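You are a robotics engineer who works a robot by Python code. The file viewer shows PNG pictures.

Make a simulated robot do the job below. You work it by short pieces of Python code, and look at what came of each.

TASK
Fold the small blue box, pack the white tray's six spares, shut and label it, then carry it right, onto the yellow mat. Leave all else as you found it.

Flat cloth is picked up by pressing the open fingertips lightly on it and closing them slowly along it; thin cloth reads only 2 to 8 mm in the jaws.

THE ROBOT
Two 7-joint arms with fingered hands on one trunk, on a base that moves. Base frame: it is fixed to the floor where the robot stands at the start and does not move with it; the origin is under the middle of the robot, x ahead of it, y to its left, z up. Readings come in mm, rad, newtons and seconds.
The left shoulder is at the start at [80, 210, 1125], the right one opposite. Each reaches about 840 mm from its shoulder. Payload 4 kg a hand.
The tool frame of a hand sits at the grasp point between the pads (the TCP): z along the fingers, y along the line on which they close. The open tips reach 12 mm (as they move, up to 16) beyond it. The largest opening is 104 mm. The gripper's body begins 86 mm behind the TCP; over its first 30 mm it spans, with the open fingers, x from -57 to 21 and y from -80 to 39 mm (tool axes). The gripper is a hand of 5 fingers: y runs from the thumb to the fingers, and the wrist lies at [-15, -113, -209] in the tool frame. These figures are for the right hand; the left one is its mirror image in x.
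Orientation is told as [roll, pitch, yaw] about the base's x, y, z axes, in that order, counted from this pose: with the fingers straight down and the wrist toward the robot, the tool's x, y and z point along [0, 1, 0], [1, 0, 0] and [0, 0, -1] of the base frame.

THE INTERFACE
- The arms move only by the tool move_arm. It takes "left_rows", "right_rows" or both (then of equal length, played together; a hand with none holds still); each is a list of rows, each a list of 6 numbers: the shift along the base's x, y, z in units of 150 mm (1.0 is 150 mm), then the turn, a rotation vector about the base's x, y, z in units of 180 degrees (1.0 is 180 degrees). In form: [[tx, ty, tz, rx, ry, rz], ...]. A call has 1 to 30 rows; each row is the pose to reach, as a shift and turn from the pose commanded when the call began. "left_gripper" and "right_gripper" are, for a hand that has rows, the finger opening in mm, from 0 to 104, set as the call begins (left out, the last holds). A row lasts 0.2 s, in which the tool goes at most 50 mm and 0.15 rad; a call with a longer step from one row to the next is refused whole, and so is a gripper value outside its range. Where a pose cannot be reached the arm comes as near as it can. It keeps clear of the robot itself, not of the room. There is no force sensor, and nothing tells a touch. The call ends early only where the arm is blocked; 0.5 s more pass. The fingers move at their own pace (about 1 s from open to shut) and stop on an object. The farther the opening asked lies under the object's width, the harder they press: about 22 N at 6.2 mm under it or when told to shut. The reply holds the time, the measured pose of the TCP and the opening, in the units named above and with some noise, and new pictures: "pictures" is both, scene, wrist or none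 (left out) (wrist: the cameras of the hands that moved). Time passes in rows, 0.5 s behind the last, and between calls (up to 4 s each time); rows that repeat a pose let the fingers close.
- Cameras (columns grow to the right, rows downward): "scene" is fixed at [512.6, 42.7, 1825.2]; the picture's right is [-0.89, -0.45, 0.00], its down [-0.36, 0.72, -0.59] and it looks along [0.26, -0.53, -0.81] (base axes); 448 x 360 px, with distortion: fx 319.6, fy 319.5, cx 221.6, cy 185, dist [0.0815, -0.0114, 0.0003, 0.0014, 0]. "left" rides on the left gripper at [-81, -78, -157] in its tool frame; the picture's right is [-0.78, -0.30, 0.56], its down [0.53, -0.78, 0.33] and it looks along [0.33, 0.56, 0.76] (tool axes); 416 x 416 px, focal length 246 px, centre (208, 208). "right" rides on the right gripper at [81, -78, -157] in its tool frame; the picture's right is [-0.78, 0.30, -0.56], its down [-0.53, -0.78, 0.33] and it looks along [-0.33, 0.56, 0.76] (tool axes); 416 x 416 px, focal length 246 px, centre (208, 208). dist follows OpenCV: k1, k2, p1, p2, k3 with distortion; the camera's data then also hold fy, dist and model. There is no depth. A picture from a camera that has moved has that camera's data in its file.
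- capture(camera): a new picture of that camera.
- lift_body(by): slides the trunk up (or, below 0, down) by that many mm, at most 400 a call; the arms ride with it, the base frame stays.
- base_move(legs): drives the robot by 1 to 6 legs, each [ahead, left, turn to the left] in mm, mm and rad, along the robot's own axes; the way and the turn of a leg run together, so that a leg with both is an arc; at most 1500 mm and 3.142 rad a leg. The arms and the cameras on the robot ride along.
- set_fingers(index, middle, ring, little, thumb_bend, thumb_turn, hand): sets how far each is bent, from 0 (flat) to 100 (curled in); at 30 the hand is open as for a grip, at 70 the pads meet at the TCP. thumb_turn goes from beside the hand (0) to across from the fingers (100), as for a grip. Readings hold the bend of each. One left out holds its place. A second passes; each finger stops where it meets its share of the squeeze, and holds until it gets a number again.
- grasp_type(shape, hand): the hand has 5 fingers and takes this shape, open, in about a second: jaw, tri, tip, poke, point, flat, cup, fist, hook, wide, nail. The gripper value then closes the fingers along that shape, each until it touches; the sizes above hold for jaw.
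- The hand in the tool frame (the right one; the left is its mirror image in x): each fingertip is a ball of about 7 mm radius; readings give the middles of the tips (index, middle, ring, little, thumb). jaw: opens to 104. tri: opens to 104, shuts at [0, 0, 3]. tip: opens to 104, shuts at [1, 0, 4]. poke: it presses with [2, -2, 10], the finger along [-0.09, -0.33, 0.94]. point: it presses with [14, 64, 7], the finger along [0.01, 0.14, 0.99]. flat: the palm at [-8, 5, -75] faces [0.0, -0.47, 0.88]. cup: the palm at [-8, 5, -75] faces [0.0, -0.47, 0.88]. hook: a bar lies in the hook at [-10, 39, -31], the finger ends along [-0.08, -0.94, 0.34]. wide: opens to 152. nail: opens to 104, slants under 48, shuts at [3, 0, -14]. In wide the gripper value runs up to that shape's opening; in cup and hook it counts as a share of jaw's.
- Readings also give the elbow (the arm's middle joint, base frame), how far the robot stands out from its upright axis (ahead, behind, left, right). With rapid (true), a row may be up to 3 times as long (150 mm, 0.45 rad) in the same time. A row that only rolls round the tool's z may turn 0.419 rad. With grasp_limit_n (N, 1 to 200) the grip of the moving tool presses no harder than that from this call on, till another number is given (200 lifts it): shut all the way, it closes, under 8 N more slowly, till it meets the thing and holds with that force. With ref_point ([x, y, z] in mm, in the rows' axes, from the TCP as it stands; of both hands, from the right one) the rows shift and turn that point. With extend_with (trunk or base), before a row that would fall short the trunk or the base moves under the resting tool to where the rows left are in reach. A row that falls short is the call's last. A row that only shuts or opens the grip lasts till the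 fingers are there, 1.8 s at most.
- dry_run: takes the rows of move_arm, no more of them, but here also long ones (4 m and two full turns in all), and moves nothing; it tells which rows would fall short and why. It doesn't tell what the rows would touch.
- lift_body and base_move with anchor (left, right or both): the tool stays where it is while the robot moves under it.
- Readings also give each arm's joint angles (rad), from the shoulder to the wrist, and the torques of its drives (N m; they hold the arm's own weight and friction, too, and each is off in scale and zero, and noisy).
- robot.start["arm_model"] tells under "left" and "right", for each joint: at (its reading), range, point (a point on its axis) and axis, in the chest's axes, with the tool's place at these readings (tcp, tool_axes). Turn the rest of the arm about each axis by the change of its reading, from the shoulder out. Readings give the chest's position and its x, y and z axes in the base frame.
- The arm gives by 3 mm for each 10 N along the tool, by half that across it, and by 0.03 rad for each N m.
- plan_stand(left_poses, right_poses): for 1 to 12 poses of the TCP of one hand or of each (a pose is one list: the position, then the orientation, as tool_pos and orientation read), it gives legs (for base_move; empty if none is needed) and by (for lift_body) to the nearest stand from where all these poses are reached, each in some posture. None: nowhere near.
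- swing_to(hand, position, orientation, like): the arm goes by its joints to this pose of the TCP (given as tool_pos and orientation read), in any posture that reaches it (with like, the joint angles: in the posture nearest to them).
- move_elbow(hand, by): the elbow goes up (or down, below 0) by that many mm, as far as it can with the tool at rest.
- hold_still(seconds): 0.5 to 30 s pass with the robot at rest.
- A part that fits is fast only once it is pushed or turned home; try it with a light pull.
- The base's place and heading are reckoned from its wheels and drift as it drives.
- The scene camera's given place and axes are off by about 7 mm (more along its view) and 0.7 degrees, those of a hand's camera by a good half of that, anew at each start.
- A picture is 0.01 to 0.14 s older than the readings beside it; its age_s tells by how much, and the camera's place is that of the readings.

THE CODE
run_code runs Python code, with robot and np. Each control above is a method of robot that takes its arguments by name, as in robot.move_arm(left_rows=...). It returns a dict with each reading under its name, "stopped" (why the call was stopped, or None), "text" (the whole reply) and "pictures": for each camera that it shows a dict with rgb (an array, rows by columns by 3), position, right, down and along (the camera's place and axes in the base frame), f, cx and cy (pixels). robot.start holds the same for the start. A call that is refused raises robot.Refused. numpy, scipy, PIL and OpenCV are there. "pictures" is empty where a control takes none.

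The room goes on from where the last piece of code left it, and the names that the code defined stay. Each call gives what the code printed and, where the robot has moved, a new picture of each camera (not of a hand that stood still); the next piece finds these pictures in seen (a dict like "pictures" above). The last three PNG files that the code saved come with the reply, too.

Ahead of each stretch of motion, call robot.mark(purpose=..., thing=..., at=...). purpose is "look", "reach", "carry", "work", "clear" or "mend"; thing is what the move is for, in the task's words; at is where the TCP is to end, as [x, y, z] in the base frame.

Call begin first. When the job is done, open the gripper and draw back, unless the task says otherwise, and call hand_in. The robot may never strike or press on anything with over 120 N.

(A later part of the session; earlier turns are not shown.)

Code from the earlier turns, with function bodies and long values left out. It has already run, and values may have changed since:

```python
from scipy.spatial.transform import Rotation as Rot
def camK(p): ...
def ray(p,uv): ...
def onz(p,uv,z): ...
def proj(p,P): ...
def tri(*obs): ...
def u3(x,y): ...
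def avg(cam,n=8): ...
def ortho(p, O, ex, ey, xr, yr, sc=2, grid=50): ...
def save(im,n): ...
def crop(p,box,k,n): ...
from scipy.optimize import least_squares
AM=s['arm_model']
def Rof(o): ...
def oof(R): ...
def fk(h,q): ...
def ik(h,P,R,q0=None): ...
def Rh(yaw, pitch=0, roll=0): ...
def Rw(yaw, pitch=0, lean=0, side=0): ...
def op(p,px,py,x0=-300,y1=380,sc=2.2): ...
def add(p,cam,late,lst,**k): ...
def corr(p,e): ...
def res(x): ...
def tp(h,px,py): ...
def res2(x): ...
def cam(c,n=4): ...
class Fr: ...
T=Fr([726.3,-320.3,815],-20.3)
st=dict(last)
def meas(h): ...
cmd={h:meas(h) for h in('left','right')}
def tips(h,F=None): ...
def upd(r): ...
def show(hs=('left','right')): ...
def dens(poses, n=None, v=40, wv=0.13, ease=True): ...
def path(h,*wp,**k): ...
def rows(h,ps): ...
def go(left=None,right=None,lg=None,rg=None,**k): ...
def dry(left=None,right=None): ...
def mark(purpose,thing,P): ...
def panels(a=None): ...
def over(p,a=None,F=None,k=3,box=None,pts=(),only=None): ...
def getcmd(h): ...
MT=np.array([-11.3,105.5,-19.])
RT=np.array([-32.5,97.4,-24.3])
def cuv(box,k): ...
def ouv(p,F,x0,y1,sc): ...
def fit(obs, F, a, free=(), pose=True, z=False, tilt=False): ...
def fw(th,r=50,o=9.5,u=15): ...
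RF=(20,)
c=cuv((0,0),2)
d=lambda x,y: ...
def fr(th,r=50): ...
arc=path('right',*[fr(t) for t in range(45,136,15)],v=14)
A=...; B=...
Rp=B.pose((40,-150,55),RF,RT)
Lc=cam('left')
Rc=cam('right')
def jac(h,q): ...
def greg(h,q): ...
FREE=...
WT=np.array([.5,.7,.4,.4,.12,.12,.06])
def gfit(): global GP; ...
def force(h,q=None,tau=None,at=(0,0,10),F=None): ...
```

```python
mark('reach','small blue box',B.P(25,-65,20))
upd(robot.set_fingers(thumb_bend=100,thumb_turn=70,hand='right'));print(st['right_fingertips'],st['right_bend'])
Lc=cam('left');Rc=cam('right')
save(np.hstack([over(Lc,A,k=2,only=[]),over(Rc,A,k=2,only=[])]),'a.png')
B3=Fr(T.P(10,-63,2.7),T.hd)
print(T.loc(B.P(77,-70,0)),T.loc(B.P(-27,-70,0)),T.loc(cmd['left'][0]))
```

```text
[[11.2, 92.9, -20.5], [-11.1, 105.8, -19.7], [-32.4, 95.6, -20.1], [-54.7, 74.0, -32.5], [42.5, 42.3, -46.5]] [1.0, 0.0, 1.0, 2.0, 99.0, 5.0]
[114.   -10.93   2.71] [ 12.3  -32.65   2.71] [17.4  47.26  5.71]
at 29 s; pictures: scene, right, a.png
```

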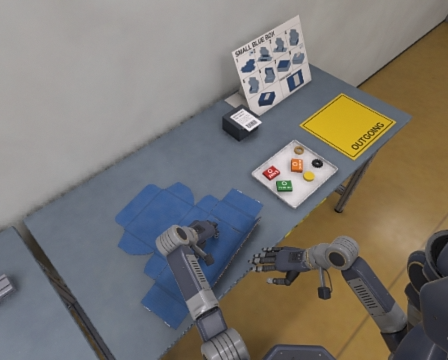

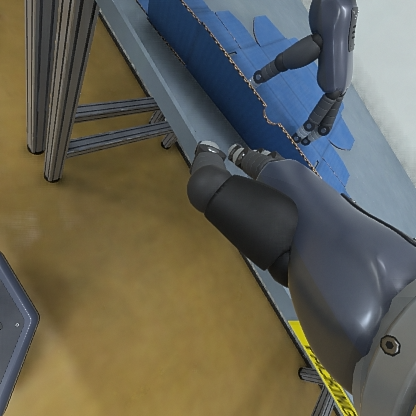

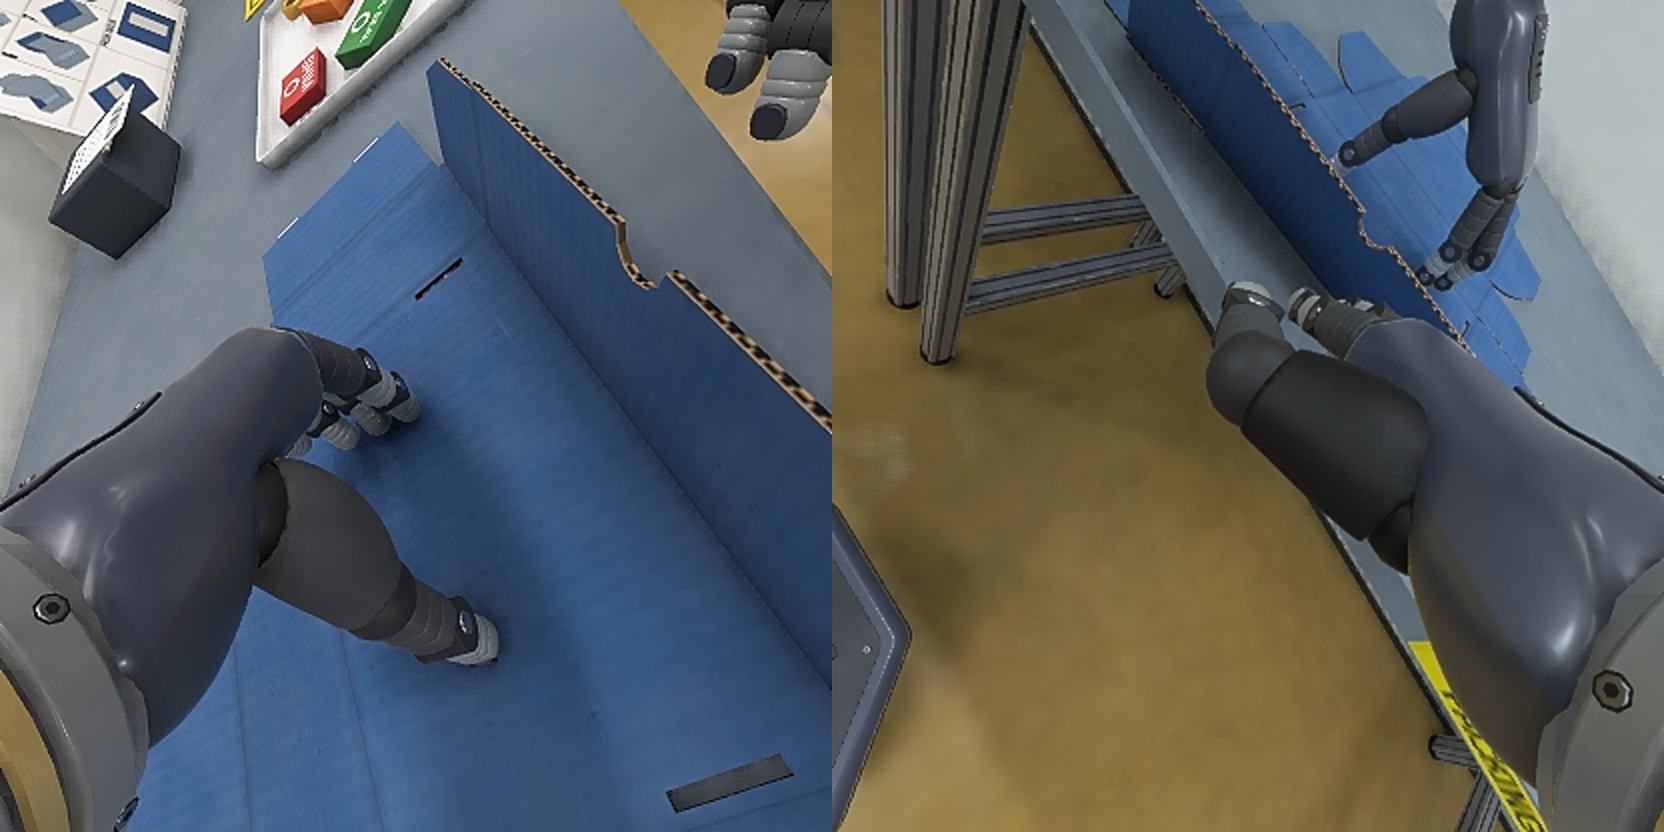

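```python
B3=Fr(T.P(25,-63,2.7),T.hd)
Lp=B3.pose((25,-67,21),(-90,))
pl=path('left',B.pose((0,8,22),(-90,)),T.pose((56,-5,24),(-88,)),T.pose((56,-25,24),(-90,)),Lp,v=[7,18,14,14])
Rp=B3.pose((195,195,35),(75,0,15),MT)
pr=path('right',T.pose((170,-150,105),(45,),MT),T.pose((240,20,100),(65,0,8),MT),Rp,v=40)
print(len(pl),len(pr));dry(pl,pr)
```

```text
16 14
left 16 every row is in reach
left fingertips at the last pose, as now bent (base frame): [[564.0, -366.0, 834.0], [579.0, -375.0, 836.0], [594.0, -381.0, 838.0], [609.0, -386.0, 854.0], [605.0, -272.0, 836.0]]
right 14 right hand would fall short: row 11, 12, 13, 14 (row 11: joint 1, 2 at its end (1 is at the shoulder); short by 34.0 mm and 0.052 rad; another posture of the arm reaches the last pose; with extend_with the robot looks for a place from which the rows are in reach)
right fingertips at the last pose, as now bent (base frame): [[749.0, -570.0, 848.0], [774.0, -572.0, 854.0], [784.0, -593.0, 858.0], [786.0, -622.0, 875.0], [688.0, -591.0, 862.0]]
at 29 s; pictures: scene
```

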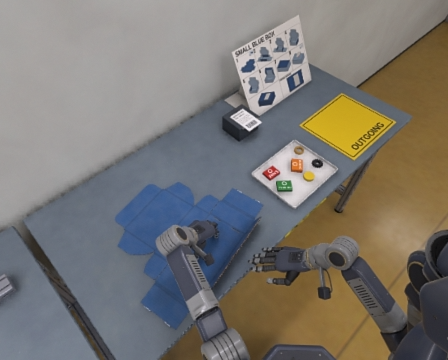

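```python
def dtxt(h,p):
    p=p if len(p)<=30 else [p[int(i)] for i in np.linspace(0,len(p)-1,30)]
    return robot.dry_run(**{h+'_rows':rows(h,p)})['text'].split('\n')[0][:230]
for nm,wp in dict(a=[T.pose((170,-130,105),(45,),MT),Rp],b=[T.pose((150,-130,105),(55,),MT),T.pose((200,20,100),(72,0,5),MT),Rp],c=[T.pose((170,-150,105),(35,),MT),T.pose((240,20,100),(50,0,5),MT),B3.pose((195,195,35),(60,0,10),MT)],d=[T.pose((170,-150,105),(45,),MT),T.pose((240,20,100),(65,0,0),MT),B3.pose((185,195,35),(70,0,5),MT)],e=[T.pose((170,-150,105),(45,),MT),T.pose((220,20,100),(65,0,8),MT),B3.pose((175,185,35),(75,0,15),MT)]).items():
    p=path('right',*wp,v=40);print(nm,len(p),dtxt('right',p))
def ikw(h,pose,q0=None):
    cp=np.array(st['chest position']);ca=np.array(st['chest axes']).T
    return ik(h,ca.T@(pose[0]-cp),ca.T@pose[1],st[h+'_joint angles'] if q0 is None else q0)
q=None
for p in pr: q,e,m=ikw('right',p,q);print(q,round(e,1))
```

```text
a 17 every row is in reach
b 12 every row is in reach
c 14 every row is in reach
d 14 right hand would fall short: row 10, 11, 12, 13, 14 (row 10: joint 1, 2 at its end (1 is at the shoulder); short by 21.0 mm and 0.035 rad; another posture of the arm reaches the last pose; with extend_with the robot looks for a pl
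e 14 right hand would fall short: row 11, 12, 13, 14 (row 11: joint 1, 2 at its end (1 is at the shoulder); short by 33.0 mm and 0.052 rad; another posture of the arm reaches the last pose; with extend_with the robot looks for a place 
[-0.13 -0.28  0.23  2.33  0.46 -1.53 -0.58] 0.0
[-0.77 -0.43  0.97  2.37  0.76 -1.53 -0.53] 0.0
[-0.99 -0.61  1.27  2.34  1.02 -1.48 -0.54] 0.0
[-1.07 -0.66  1.42  2.26  1.15 -1.51 -0.65] 0.0
[-1.18 -0.7   1.55  2.15  1.24 -1.5  -0.75] 0.0
[-1.34 -0.75  1.67  2.01  1.3  -1.48 -0.83] 0.0
[-1.5  -0.81  1.76  1.85  1.36 -1.44 -0.92] 0.0
[-1.66 -0.89  1.82  1.68  1.43 -1.39 -1.02] 0.0
[-1.79 -0.95  1.86  1.5   1.49 -1.35 -1.12] 0.0
[-1.87 -1.15  1.68  1.36  1.74 -1.17 -1.24] 1.6
[-1.87 -1.15  1.63  1.33  1.79 -1.06 -1.35] 21.3
[-1.87 -1.15  1.57  1.3   1.85 -0.93 -1.47] 43.1
[-1.87 -1.08  1.57  1.28  1.83 -0.84 -1.57] 67.0
[-1.87 -1.    1.57  1.27  1.8  -0.76 -1.68] 92.3
at 29 s; pictures: scene
```

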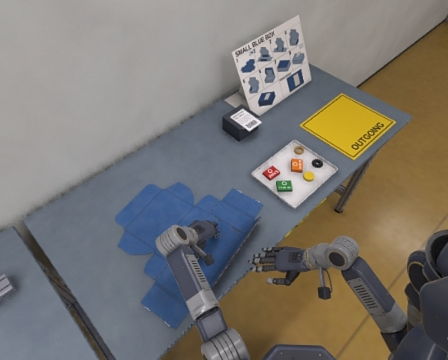

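```python
pr=path('right',T.pose((155,-125,105),(55,),MT),T.pose((205,20,100),(72,0,5),MT),Rp,v=40)
pl=path('left',B.pose((0,8,22),(-90,)),T.pose((50,-5,24),(-88,)),T.pose((52,-25,24),(-90,)),Lp,v=[5,12,14,14])
t=dtxt('right',pr);print(t,dtxt('left',pl));assert 'every' in t
mark('work','small blue box',Lp[0])
go(pl,pr);B=B3;show();print(st['right_fingertips'])
Lc=cam('left');Rc=cam('right');Sc=cam('scene')
save(np.hstack([over(Lc,A,k=2),over(Rc,A,k=2)]),'a.png');save(over(Sc,A,k=4,box=(90,140,330,340)),'b.png')
```

```text
every row is in reach every row is in reach
t 33.4 stopped None
left tcp [ 24.8 -67.2  21.9] err [-0.2 -0.2  0.9] rot [0.2 0.2 0.1] gap 87.6 bend [36.0, 36.0, 35.0, 36.0, 36.0, 98.0]
  tips [[75.2, -72.9, 18.6], [76.4, -56.1, 17.4], [77.5, -39.6, 21.8], [77.3, -24.3, 38.1], [-28.0, -68.2, 18.9]]
  q [-0.237, 0.412, -0.222, 1.559, 0.663, -1.625, -0.97] tau [-0.45, 8.1, -0.09, 4.96, 0.84, 0.46, -0.02]
right tcp [291.4 163.5   6. ] err [-2.6  0.5 -0.8] rot [ 0.5  0.1 -0.6] gap 50.2 bend [1.0, 0.0, 1.0, 0.0, 99.0, 5.0]
  tips [[197.4, 171.6, 29.9], [192.6, 196.4, 35.5], [208.7, 213.2, 40.8], [234.4, 226.1, 58.8], [241.3, 124.9, 46.0]]
  q [0.595, 0.965, -0.52, 0.639, 1.161, -1.363, -1.765] tau [0.18, 16.64, 1.75, 3.02, 1.41, 0.09, 0.16]
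[[12.1, 94.3, -20.7], [-11.1, 105.8, -19.7], [-32.4, 95.1, -20.6], [-55.7, 75.0, -34.9], [39.8, 41.1, -48.3]]
at 33 s; pictures: scene, right, left, a.png, b.png
```

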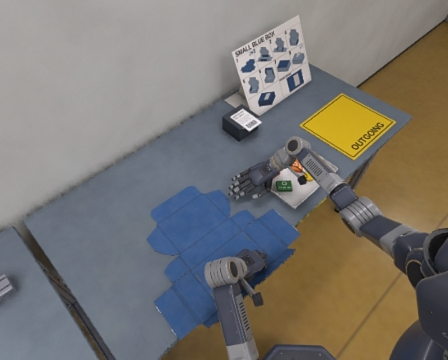

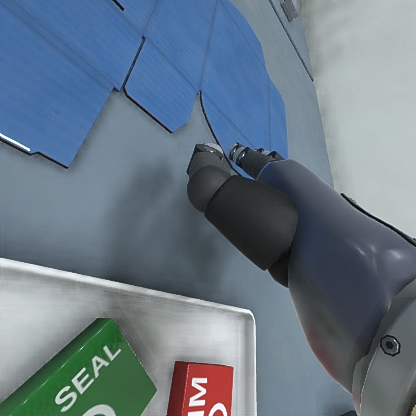

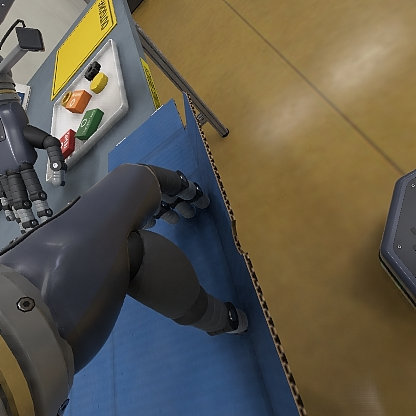

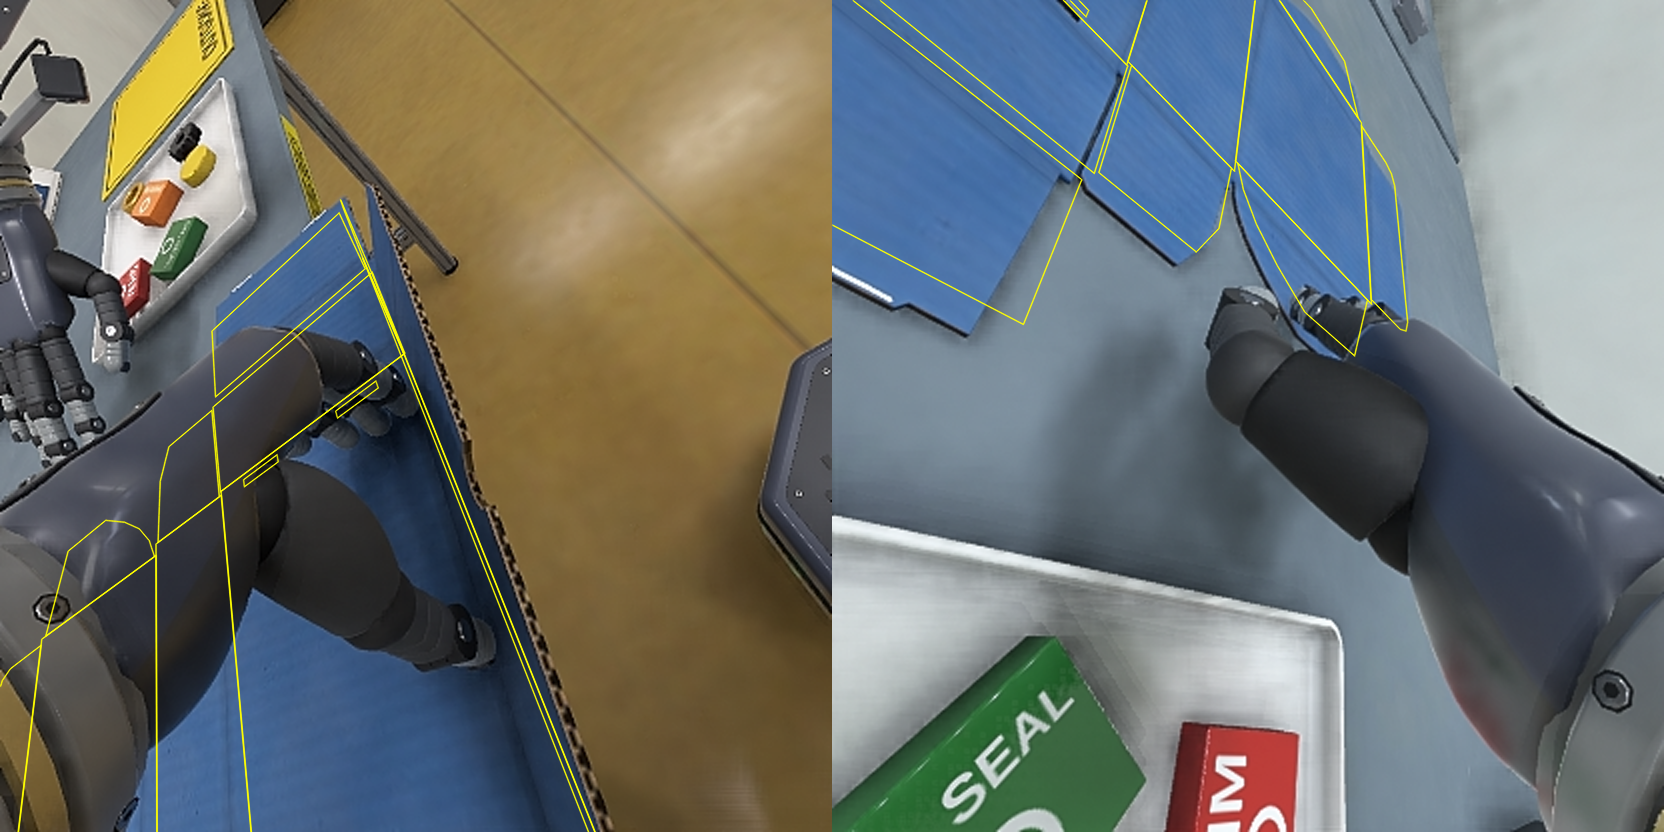

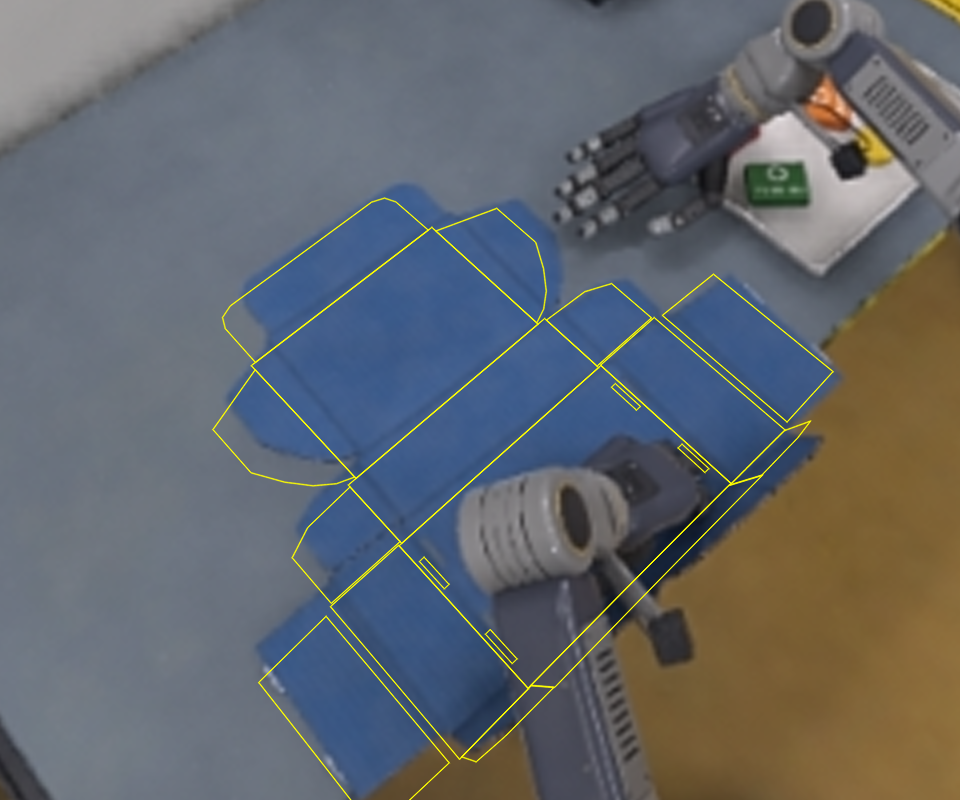

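```python
save(ortho(Rc,B.O,B.eu,B.ev,(-100,300),(-20,360),3,50),'a.png');save(ortho(Sc,B.O,B.eu,B.ev,(-300,320),(-180,400),2,50),'b.png');crop(Lc,(100,60,320,416),3,'c.png')
```

```text
at 33 s; pictures: a.png, b.png, c.png
```

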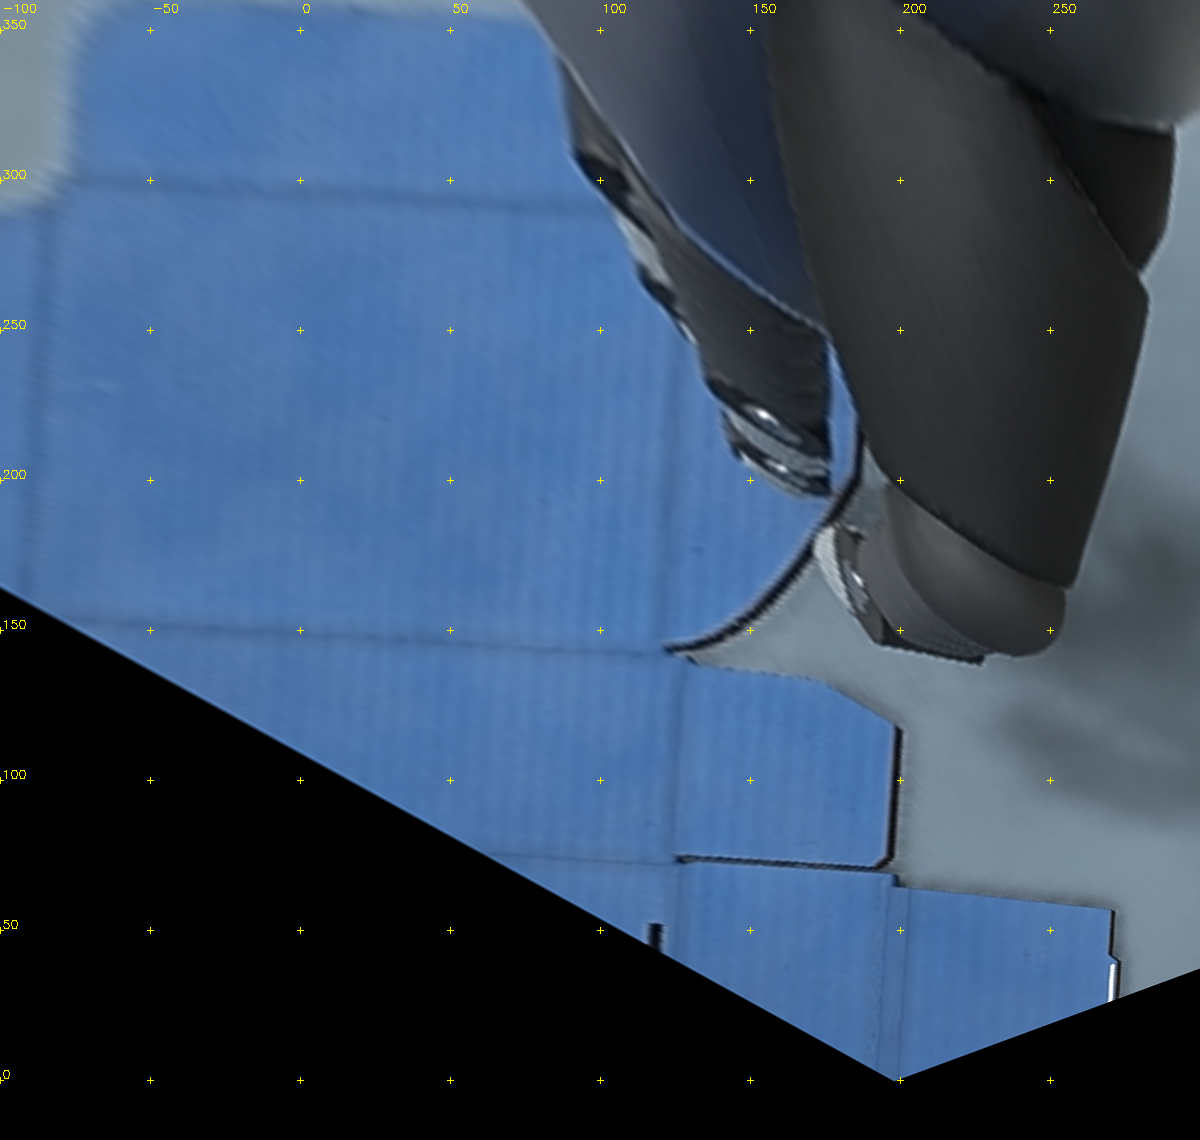

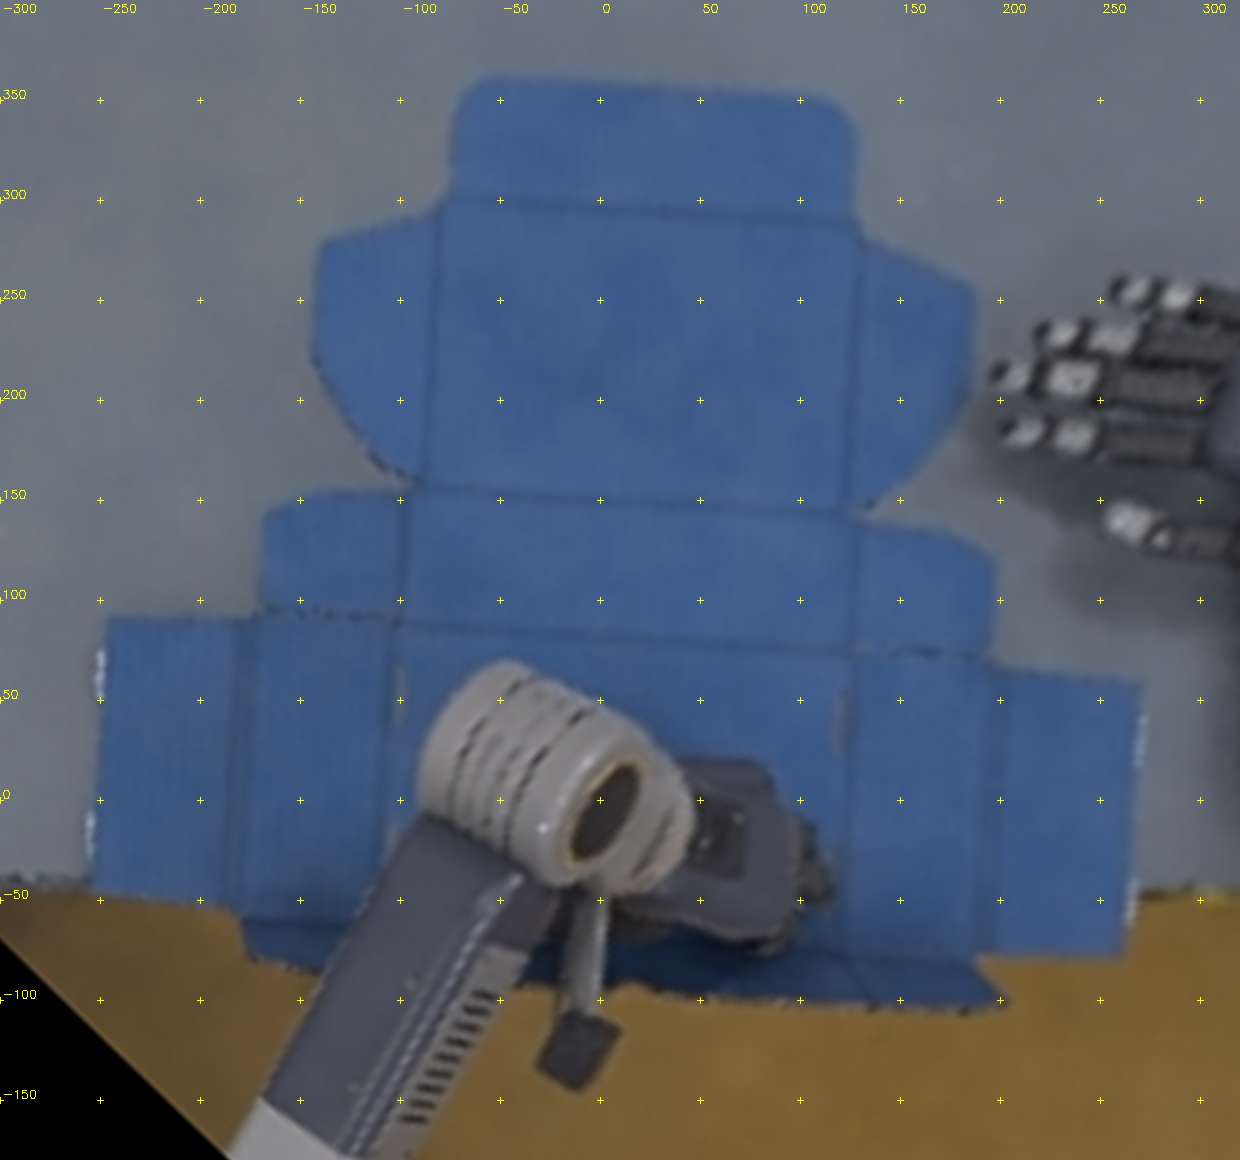

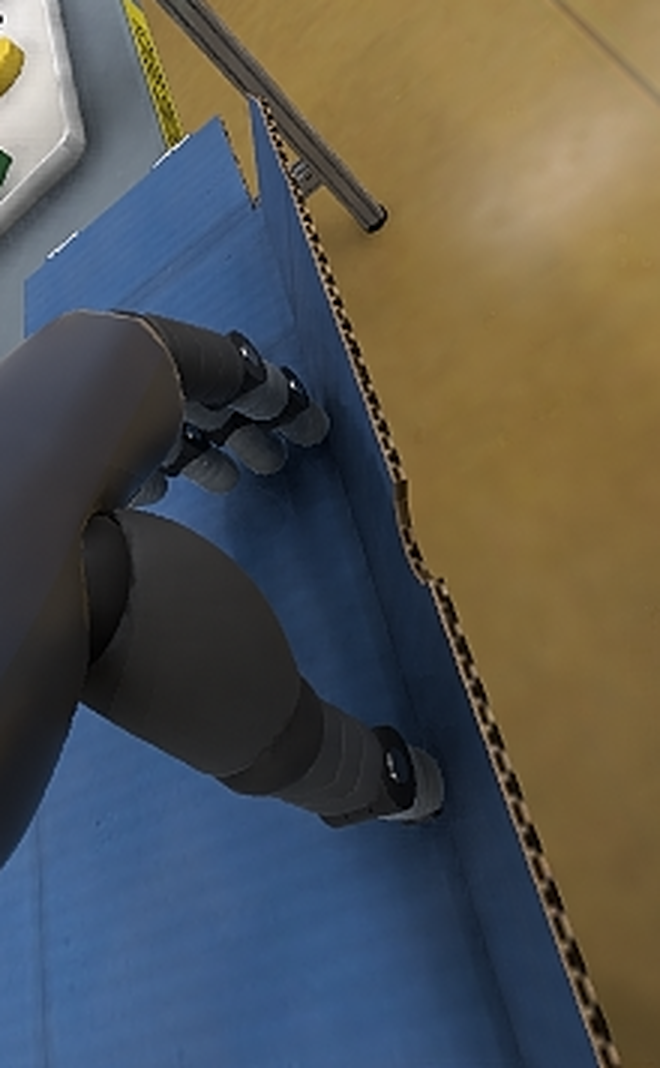

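```python
r_=ouv(Rc,B,-100,360,3);o=ouv(Sc,B,-300,400,2);c=cuv((100,60),3)
B,A=fit([(Rc,'L',1,r_(667,654)),(Rc,'IR',2,r_(1111,910)),(Rc,'KR',0,r_(678,857)),(Rc,'L',3,r_(42,183)),(Sc,'IR',1,o(1126,957)),(Sc,'IR',2,o(1141,685)),(Sc,'IL',1,o(92,891)),(Sc,'IL',2,o(108,617)),(Sc,'FR',2,o(1010,1002)),(Lc,'IR',1,c(217,116)),(Lc,'F',(2,3),c(370,395)),(Lc,'F',(2,3),c(600,1040)),(Lc,'F',(0,1),c(500,1000)),(Lc,'FR',2,c(251,96))],B,dict(F=65),['F'])
print(tips('left'));print([B.loc(T.P(u,-105-.008*u,0)).round(1) for u in(-150,30,220)])
FREE+=[('right',st['right_joint angles'],st['right_joint torques']),('left',st['left_joint angles'],st['left_joint torques'])]
```

```text
shift [ 7.2  5.8  0.  -3.9] T [ 32.2 -57.2   2.7] -3.9 {'F': 57.4} res [-0.2 -0.4  0.9  0.9  0.7  0.5  0.7  3.4  0.2  0.7  0.1  0.  -0.5  0.6 -0.3  0.1  0.4  0.2  2.8  1.2 -0.1 -0.2 -3.5  0.8  0.5]
[[ 73.07 -73.97  18.62]
 [ 73.2  -57.12  17.35]
 [ 73.16 -40.57  21.78]
 [ 71.93 -25.35  38.12]
 [-30.22 -76.23  18.91]]
[array([-178.7,  -58.7,   -2.7]), array([  1. , -48.1,  -2.7]), array([190.7, -36.8,  -2.7])]
at 33 s; pictures: none, as the robot has not moved
```

```python
mark('reach','small blue box',cmd['right'][0])
upd(robot.set_fingers(thumb_turn=90,hand='right'));print(st['right_fingertips'],st['right_bend'])
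B4=Fr(T.P(31,-64,2.7),T.hd)
l0=B.loc(cmd['left'][0]);y0=-90+(T.hd-B.hd);print(l0,y0)
def rock(a,v=-63,w=13):
    t=np.radians(a);dv,dw=v+41,w+3
    return B4.pose((22,-41+dv*np.cos(t)-dw*np.sin(t),-3+dv*np.sin(t)+dw*np.cos(t)),(-88,0,a))
pl=path('left',B4.pose(l0,(y0,)),rock(0,w=17),rock(8),rock(16),v=6,wv=.07)
print(dtxt('left',pl))
mark('work','small blue box',pl[-1][0])
go(pl);B=B4;show()
Lc=cam('left');Rc=cam('right');Sc=cam('scene')
crop(Sc,(90,140,330,340),4,'b.png');crop(Lc,(0,0,300,300),3,'a.png');crop(Rc,(0,0,416,300),3,'c.png')
```

```text
[[11.6, 94.0, -22.3], [-11.1, 105.8, -19.7], [-32.4, 95.1, -20.6], [-55.7, 75.0, -34.9], [40.9, 42.5, -48.2]] [1.0, 0.0, 1.0, 0.0, 99.0, 5.0]
[ 22.61 -71.43  21.  ] -86.14676940824523
every row is in reach
t 36.6 stopped None
left tcp [ 21.  -66.5   9.6] err [-1.   0.1  3.3] rot [-0.5  0.3 -0.2] gap 89.8 bend [36.0, 35.0, 35.0, 36.0, 36.0, 98.0]
  tips [[73.3, -69.6, 5.2], [72.3, -53.1, 9.3], [72.8, -38.5, 18.2], [71.9, -28.3, 38.1], [-31.7, -68.1, 5.4]]
  q [-0.25, 0.211, -0.274, 1.745, 0.489, -1.368, -1.059] tau [0.25, 4.5, 0.13, 3.71, -0.09, 0.31, 0.01]
right tcp [285.5 163.1   5.5] err [-2.5 -0.9 -1.3] rot [ 0.3 -0.  -0.4] gap 50.4 bend [0.0, 0.0, 1.0, 0.0, 97.0, 5.0]
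  tips [[191.9, 170.8, 31.0], [186.5, 195.6, 34.9], [202.6, 212.1, 39.3], [228.2, 225.3, 58.4], [234.6, 125.9, 46.0]]
  q [0.593, 0.969, -0.518, 0.63, 1.162, -1.361, -1.768] tau [0.2, 17.65, 1.98, 2.91, 1.47, 0.11, 0.15]
at 37 s; pictures: scene, left, b.png, a.png, c.png
```

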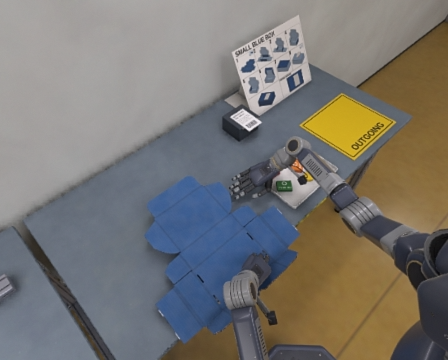

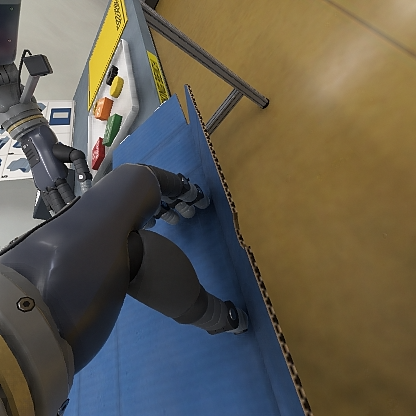

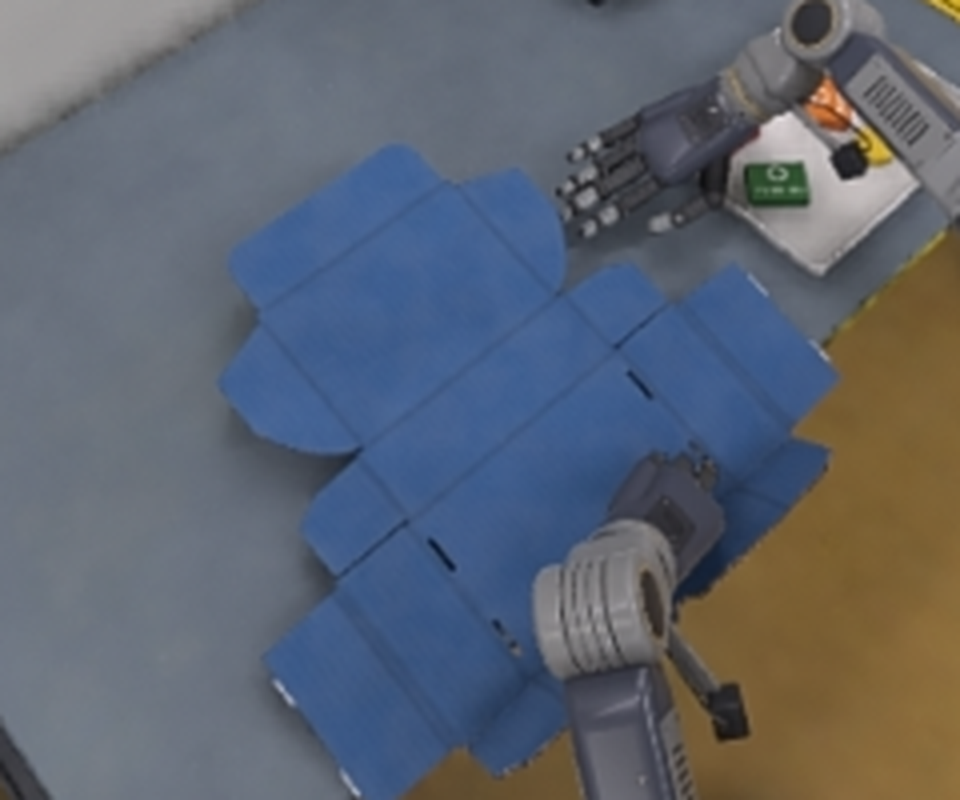

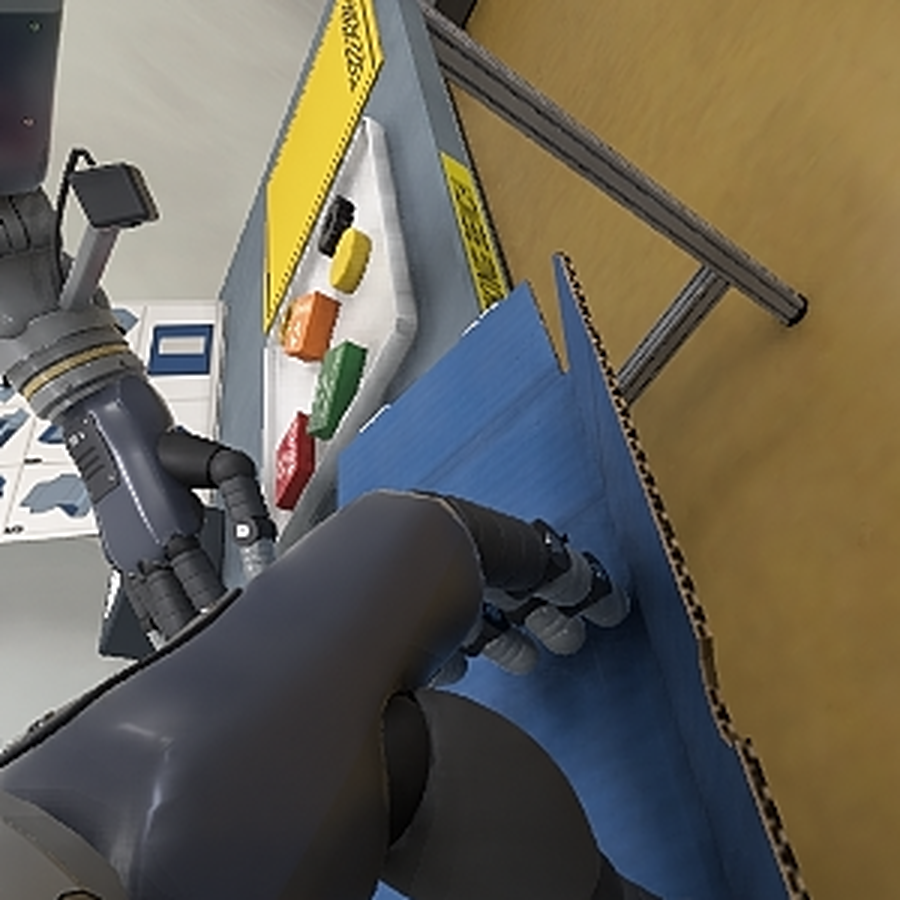

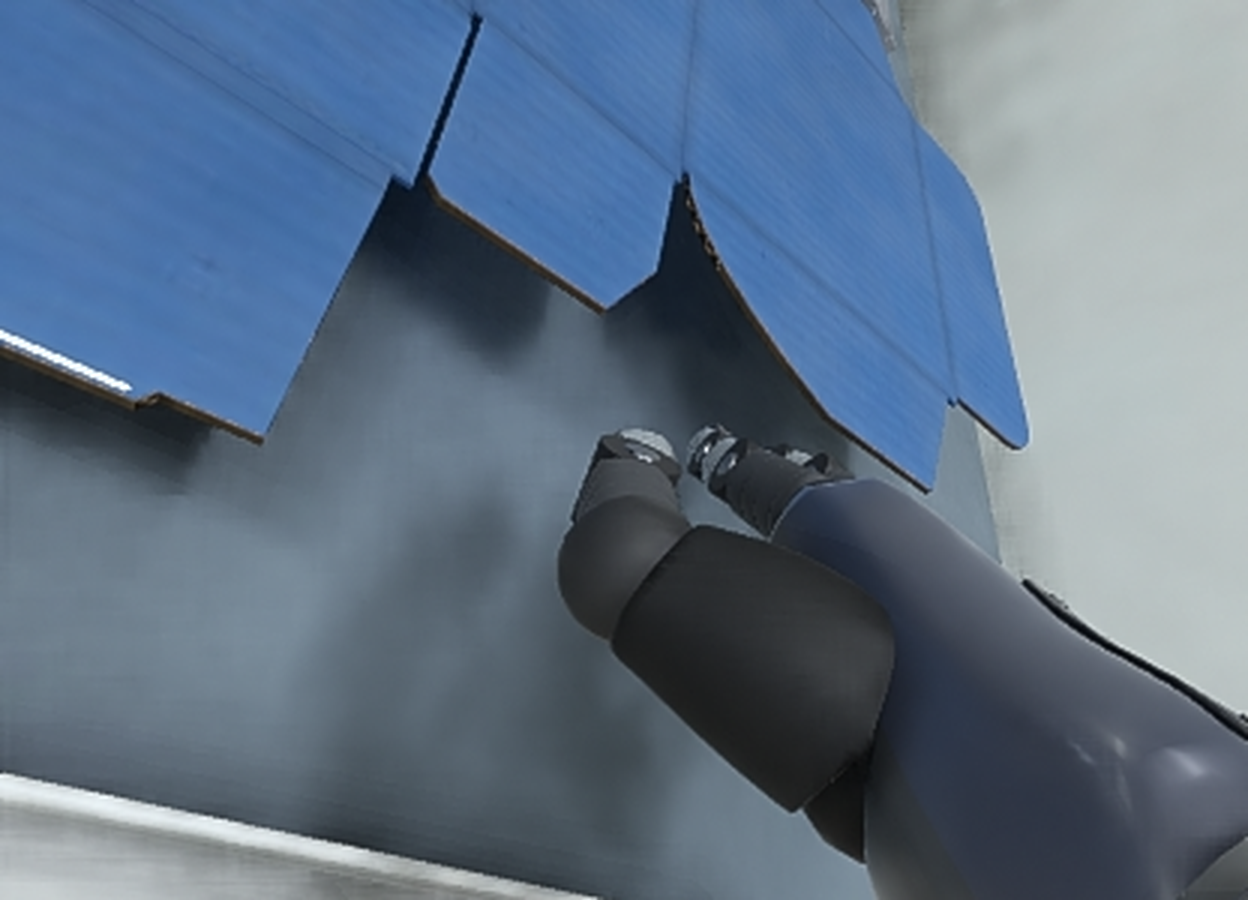

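```python
mark('reach','small blue box',cmd['right'][0])
# check first that curled fingers keep clear of the table at this pose
P,R=meas('right');print([B.loc(P+R@np.array(x)).round(0) for x in[(14,64,7),(28,41,-12),(28,-52,-12),(-58,41,-12),(6,59,11),(0,-60,11)]])
print(st['text'])
```

```text
[array([220., 168.,  -0.]), array([239., 145.,  13.]), array([328., 121.,   6.]), array([261., 225.,  34.]), array([227., 176.,  -2.]), array([343., 151.,  -9.])]
time_s: 36.6
left_tool_pos: [585.9, -323.8, 827.3]
left_orientation: [0.276, -0.019, -1.895]
left_finger_gap: 89.8
left_shape: jaw
left_bend: [36.0, 35.0, 35.0, 36.0, 36.0, 98.0]
left_fingertips: [[-6.0, 52.1, 3.9], [11.0, 51.7, 4.4], [27.5, 52.8, -0.1], [42.7, 52.6, -16.5], [-0.9, -52.8, 3.1]]
left_joint angles: [-0.25, 0.211, -0.274, 1.745, 0.489, -1.368, -1.059]
left_joint torques: [0.25, 4.5, 0.13, 3.71, -0.09, 0.31, 0.01]
left_elbow: [409.0, 13.9, 900.5]
right_tool_pos: [709.5, -651.5, 823.2]
right_orientation: [-0.25, -0.072, 0.956]
right_finger_gap: 50.4
right_shape: fingers
right_bend: [0.0, 0.0, 1.0, 0.0, 97.0, 5.0]
right_fingertips: [[11.6, 94.0, -22.3], [-11.1, 105.8, -19.7], [-31.8, 94.9, -19.8], [-55.7, 75.0, -34.9], [38.3, 42.3, -48.5]]
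right_joint angles: [0.593, 0.969, -0.518, 0.63, 1.162, -1.361, -1.768]
right_joint torques: [0.2, 17.65, 1.98, 2.91, 1.47, 0.11, 0.15]
right_elbow: [359.4, -558.3, 1019.1]
left joints allow a turn about the tool's z of: [3.142, -4.189]
trunk travel left (down, up): [-575.0, 265.0]
robot x, y, heading: [222.7, -139.6, -0.347]
stands out: [703.0, 270.0, 288.0, 491.0]
chest position: [224.8, -139.3, 1200.6]
chest axes: [[0.9408, -0.3389, -0.0017], [0.3389, 0.9408, 0.0007], [0.0013, -0.0012, 1.0]]
at 37 s; pictures: none, as the robot has not moved
```

```python
a_=cuv((0,0),3);b_=cuv((90,140),4)
for nm,u1,u2 in[('G',(684,175),(557,295)),('C',(950,402),(456,182)),('D',(932,487),(521,167)),('ear',(607,308),(627,262)),('IR',(262,437),(738,264)),('F',(477,15),(616,346))]:
    X,e=tri((Rc,a_(*u1)),(Sc,b_(*u2)));print(nm,B.loc(X).round(0),e)
Rq=(cmd['right'][0]+[0,0,22]+8*B.eu,cmd['right'][1])
mark('reach','small blue box',Rq[0])
go(right=path('right',Rq,v=24))
upd(robot.grasp_type(shape='point',hand='right'));print(st['right_fingertips'],st['right_bend'])
upd(robot.set_fingers(index=0,hand='right'));print(st['right_fingertips'],st['right_bend'])
show()
Lc=cam('left');Rc=cam('right')
crop(Lc,(0,0,150,240),5,'a.png');crop(Rc,(0,0,416,416),2,'c.png')
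```

```text
G [115. 136.  43.] [0.1, 0.1]
C [119. 272.  72.] [0.1, 0.1]
D [176. 245.  68.] [0.1, 0.1]
ear [186. 118.  37.] [1.5, 1.5]
IR [264.  55.  25.] [1.7, 1.7]
F [121.  69.  30.] [0.9, 0.9]
[[13.5, 65.6, -0.5], [-10.1, -7.8, -52.8], [-25.3, -10.0, -57.4], [-37.5, -10.4, -61.7], [18.5, 32.9, -28.1]] [27.0, 97.0, 96.0, 96.0, 100.0, 65.0]
[[12.4, 93.6, -22.2], [-9.6, -7.9, -56.8], [-24.6, -9.3, -63.8], [-37.5, -9.7, -66.0], [18.3, 30.5, -27.1]] [3.0, 100.0, 100.0, 99.0, 99.0, 87.0]
t 39.6 stopped None
left tcp [ 20.9 -66.2   9.7] err [-1.1  0.4  3.4] rot [-0.5  0.3 -0.1] gap 89.9 bend [36.0, 35.0, 35.0, 36.0, 36.0, 98.0]
  tips [[73.2, -69.2, 5.3], [72.2, -52.7, 9.5], [72.7, -38.1, 18.3], [71.8, -28.0, 38.2], [-31.8, -67.9, 5.5]]
  q [-0.25, 0.211, -0.274, 1.745, 0.487, -1.368, -1.059] tau [-0.15, 4.41, -0.24, 3.43, 0.04, 0.28, -0.02]
right tcp [295.7 162.6  28.8] err [-0.3 -1.4  0. ] rot [ 0.3 -0.  -0.5] gap 48.4 bend [3.0, 100.0, 100.0, 99.0, 99.0, 87.0]
  tips [[202.3, 169.5, 53.9], [306.1, 154.9, 85.5], [311.5, 166.7, 95.9], [315.3, 178.0, 101.1], [261.5, 146.5, 52.7]]
  q [0.614, 0.995, -0.511, 0.658, 1.159, -1.41, -1.742] tau [0.11, 17.52, 2.18, 3.01, 1.41, 0.14, 0.12]
at 40 s; pictures: scene, right, a.png, c.png
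```

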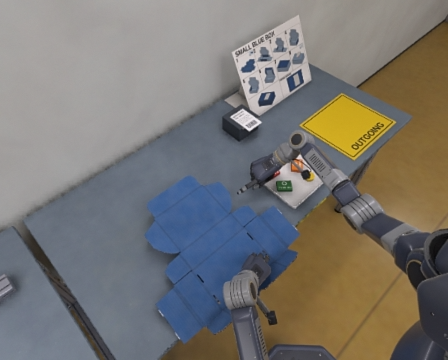

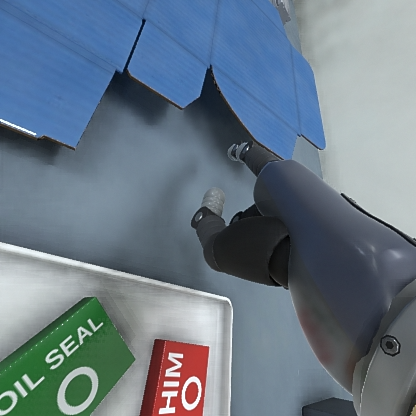

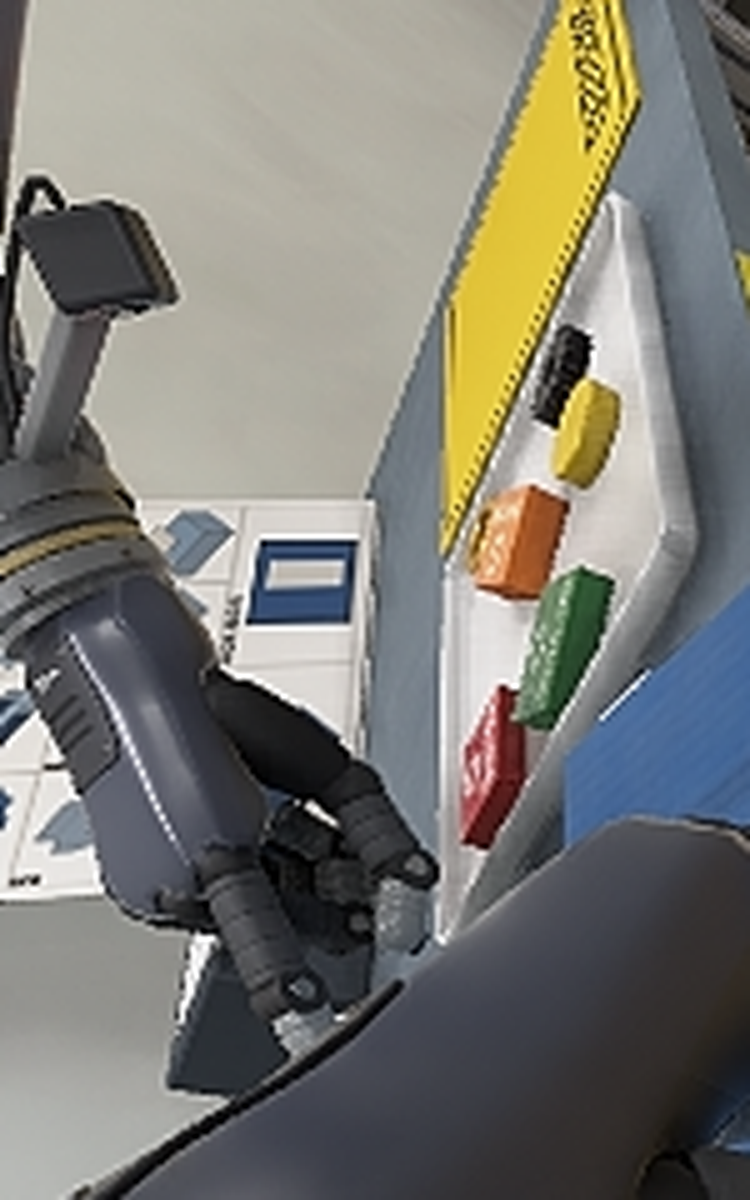

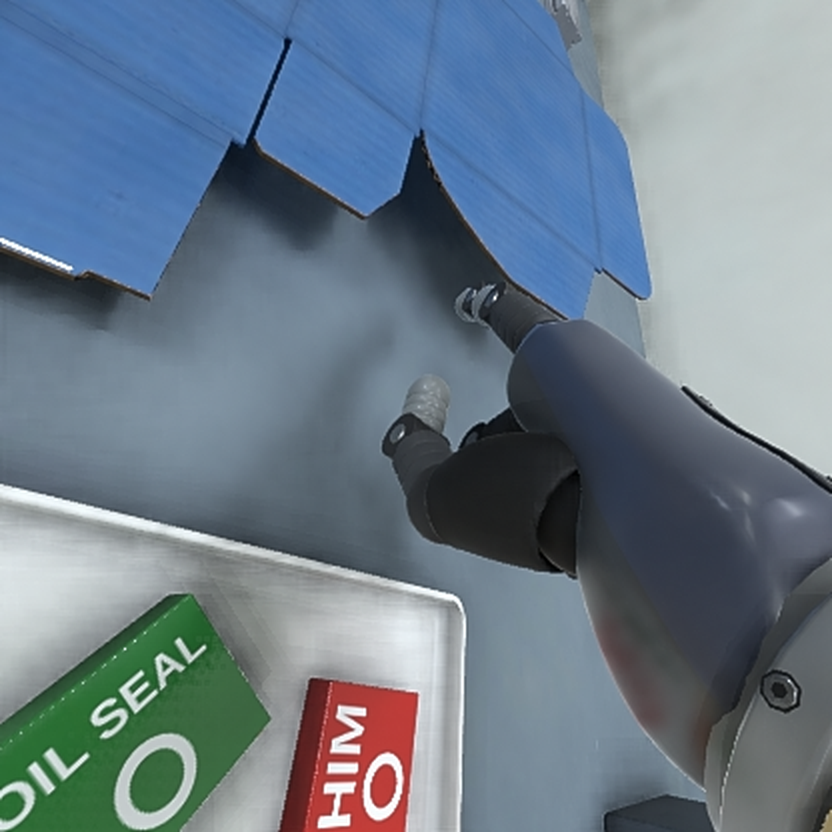

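```python
IT=np.array([12.4,93.6,-22.2])
class Fr6(Fr):
    def __init__(s,O,hd,tu=0,tv=0):
        s.O=np.array(O,float);s.hd=hd;s.tu=tu;s.tv=tv;s.Rz=Rot.from_euler('ZYX',[hd,-tu,-tv],degrees=True).as_matrix()
        s.ev=s.Rz[:,0];s.eu=-s.Rz[:,1];s.ew=s.Rz[:,2]
def fit6(obs,F,a,free=()):
    def un(x): return Fr6(F.P(x[0],x[1],x[2]),F.hd+x[3],x[4],x[5]),{**a,**dict(zip(free,x[6:]))}
    def f(x):
        G,b=un(x);pg=panels(b);o=[]
        for p,n,i,uv in obs:
            if isinstance(i,tuple):
                A,Bq=G.P(pg[n][i[0]]),G.P(pg[n][i[1]]);c,v=ray(p,uv);nn=np.cross(A-c,Bq-c);o.append(p['f']*v@nn/np.linalg.norm(nn))
            else: o+=list(proj(p,G.P(pg[n].mean(0) if i=='c' else pg[n][i]))[0]-uv)
        return np.r_[o,x[:6]*.02,(x[6:]-[a.get(k,0) for k in free])*.003]
    r=least_squares(f,np.r_[np.zeros(6),[a.get(k,0) for k in free]]);G,b=un(r.x)
    print('shift',r.x[:6].round(1),{k:round(float(b[k]),1) for k in free},'res',r.fun[:-6-len(free)].round(1));return G,b
r2=cuv((0,0),2);Lc0=Lc
G,A6=fit6([(Rc,'L',1,r2(421,131)),(Rc,'L',2,r2(598,270)),(Rc,'KR',2,r2(367,215)),(Rc,'KR',0,r2(288,40)),(Rc,'IR',2,r2(152,294)),(Sc,'IR',1,b_(838,376)),(Sc,'IR',2,b_(738,264)),(Sc,'IL',2,b_(263,659)),(Sc,'L',0,b_(361,448)),(Sc,'L',3,b_(262,316)),(Sc,'FR',2,b_(829,450)),(Sc,'FL',2,b_(500,777)),(Lc,'IR',1,a_(526,281)),(Lc,'FR',2,a_(556,255)),(Lc,'F',(2,3),a_(790,880)),(Lc,'F',(2,3),a_(670,540))],B,dict(F=60),['F','K','L'])
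save(np.hstack([over(Lc,A6,G,k=2),over(Rc,A6,G,k=2)]),'a.png');print(tips('left',G))
```

```text
shift [ 1.4 -1.8  7.8 -1.9 13.8  0.3] {'F': 59.9, 'K': -0.9, 'L': -0.7} res [-1.4 -1.8  0.4  0.6  1.1  1.7  1.1  0.6  0.4 -0.2  1.3  0.6 -0.9 -0.5 -0.6  0.2  0.8  0.7 -1.3  0.5  0.8 -0.4 -2.   0.2  3.1 -0.7 -0.6 -1.2  0.8 -0.7]
[[ 74.03 -63.79  12.67]
 [ 72.49 -46.85  12.79]
 [ 72.5  -30.49  17.88]
 [ 71.37 -15.94  34.83]
 [-30.97 -65.78  13.95]]
at 40 s; pictures: a.png
```

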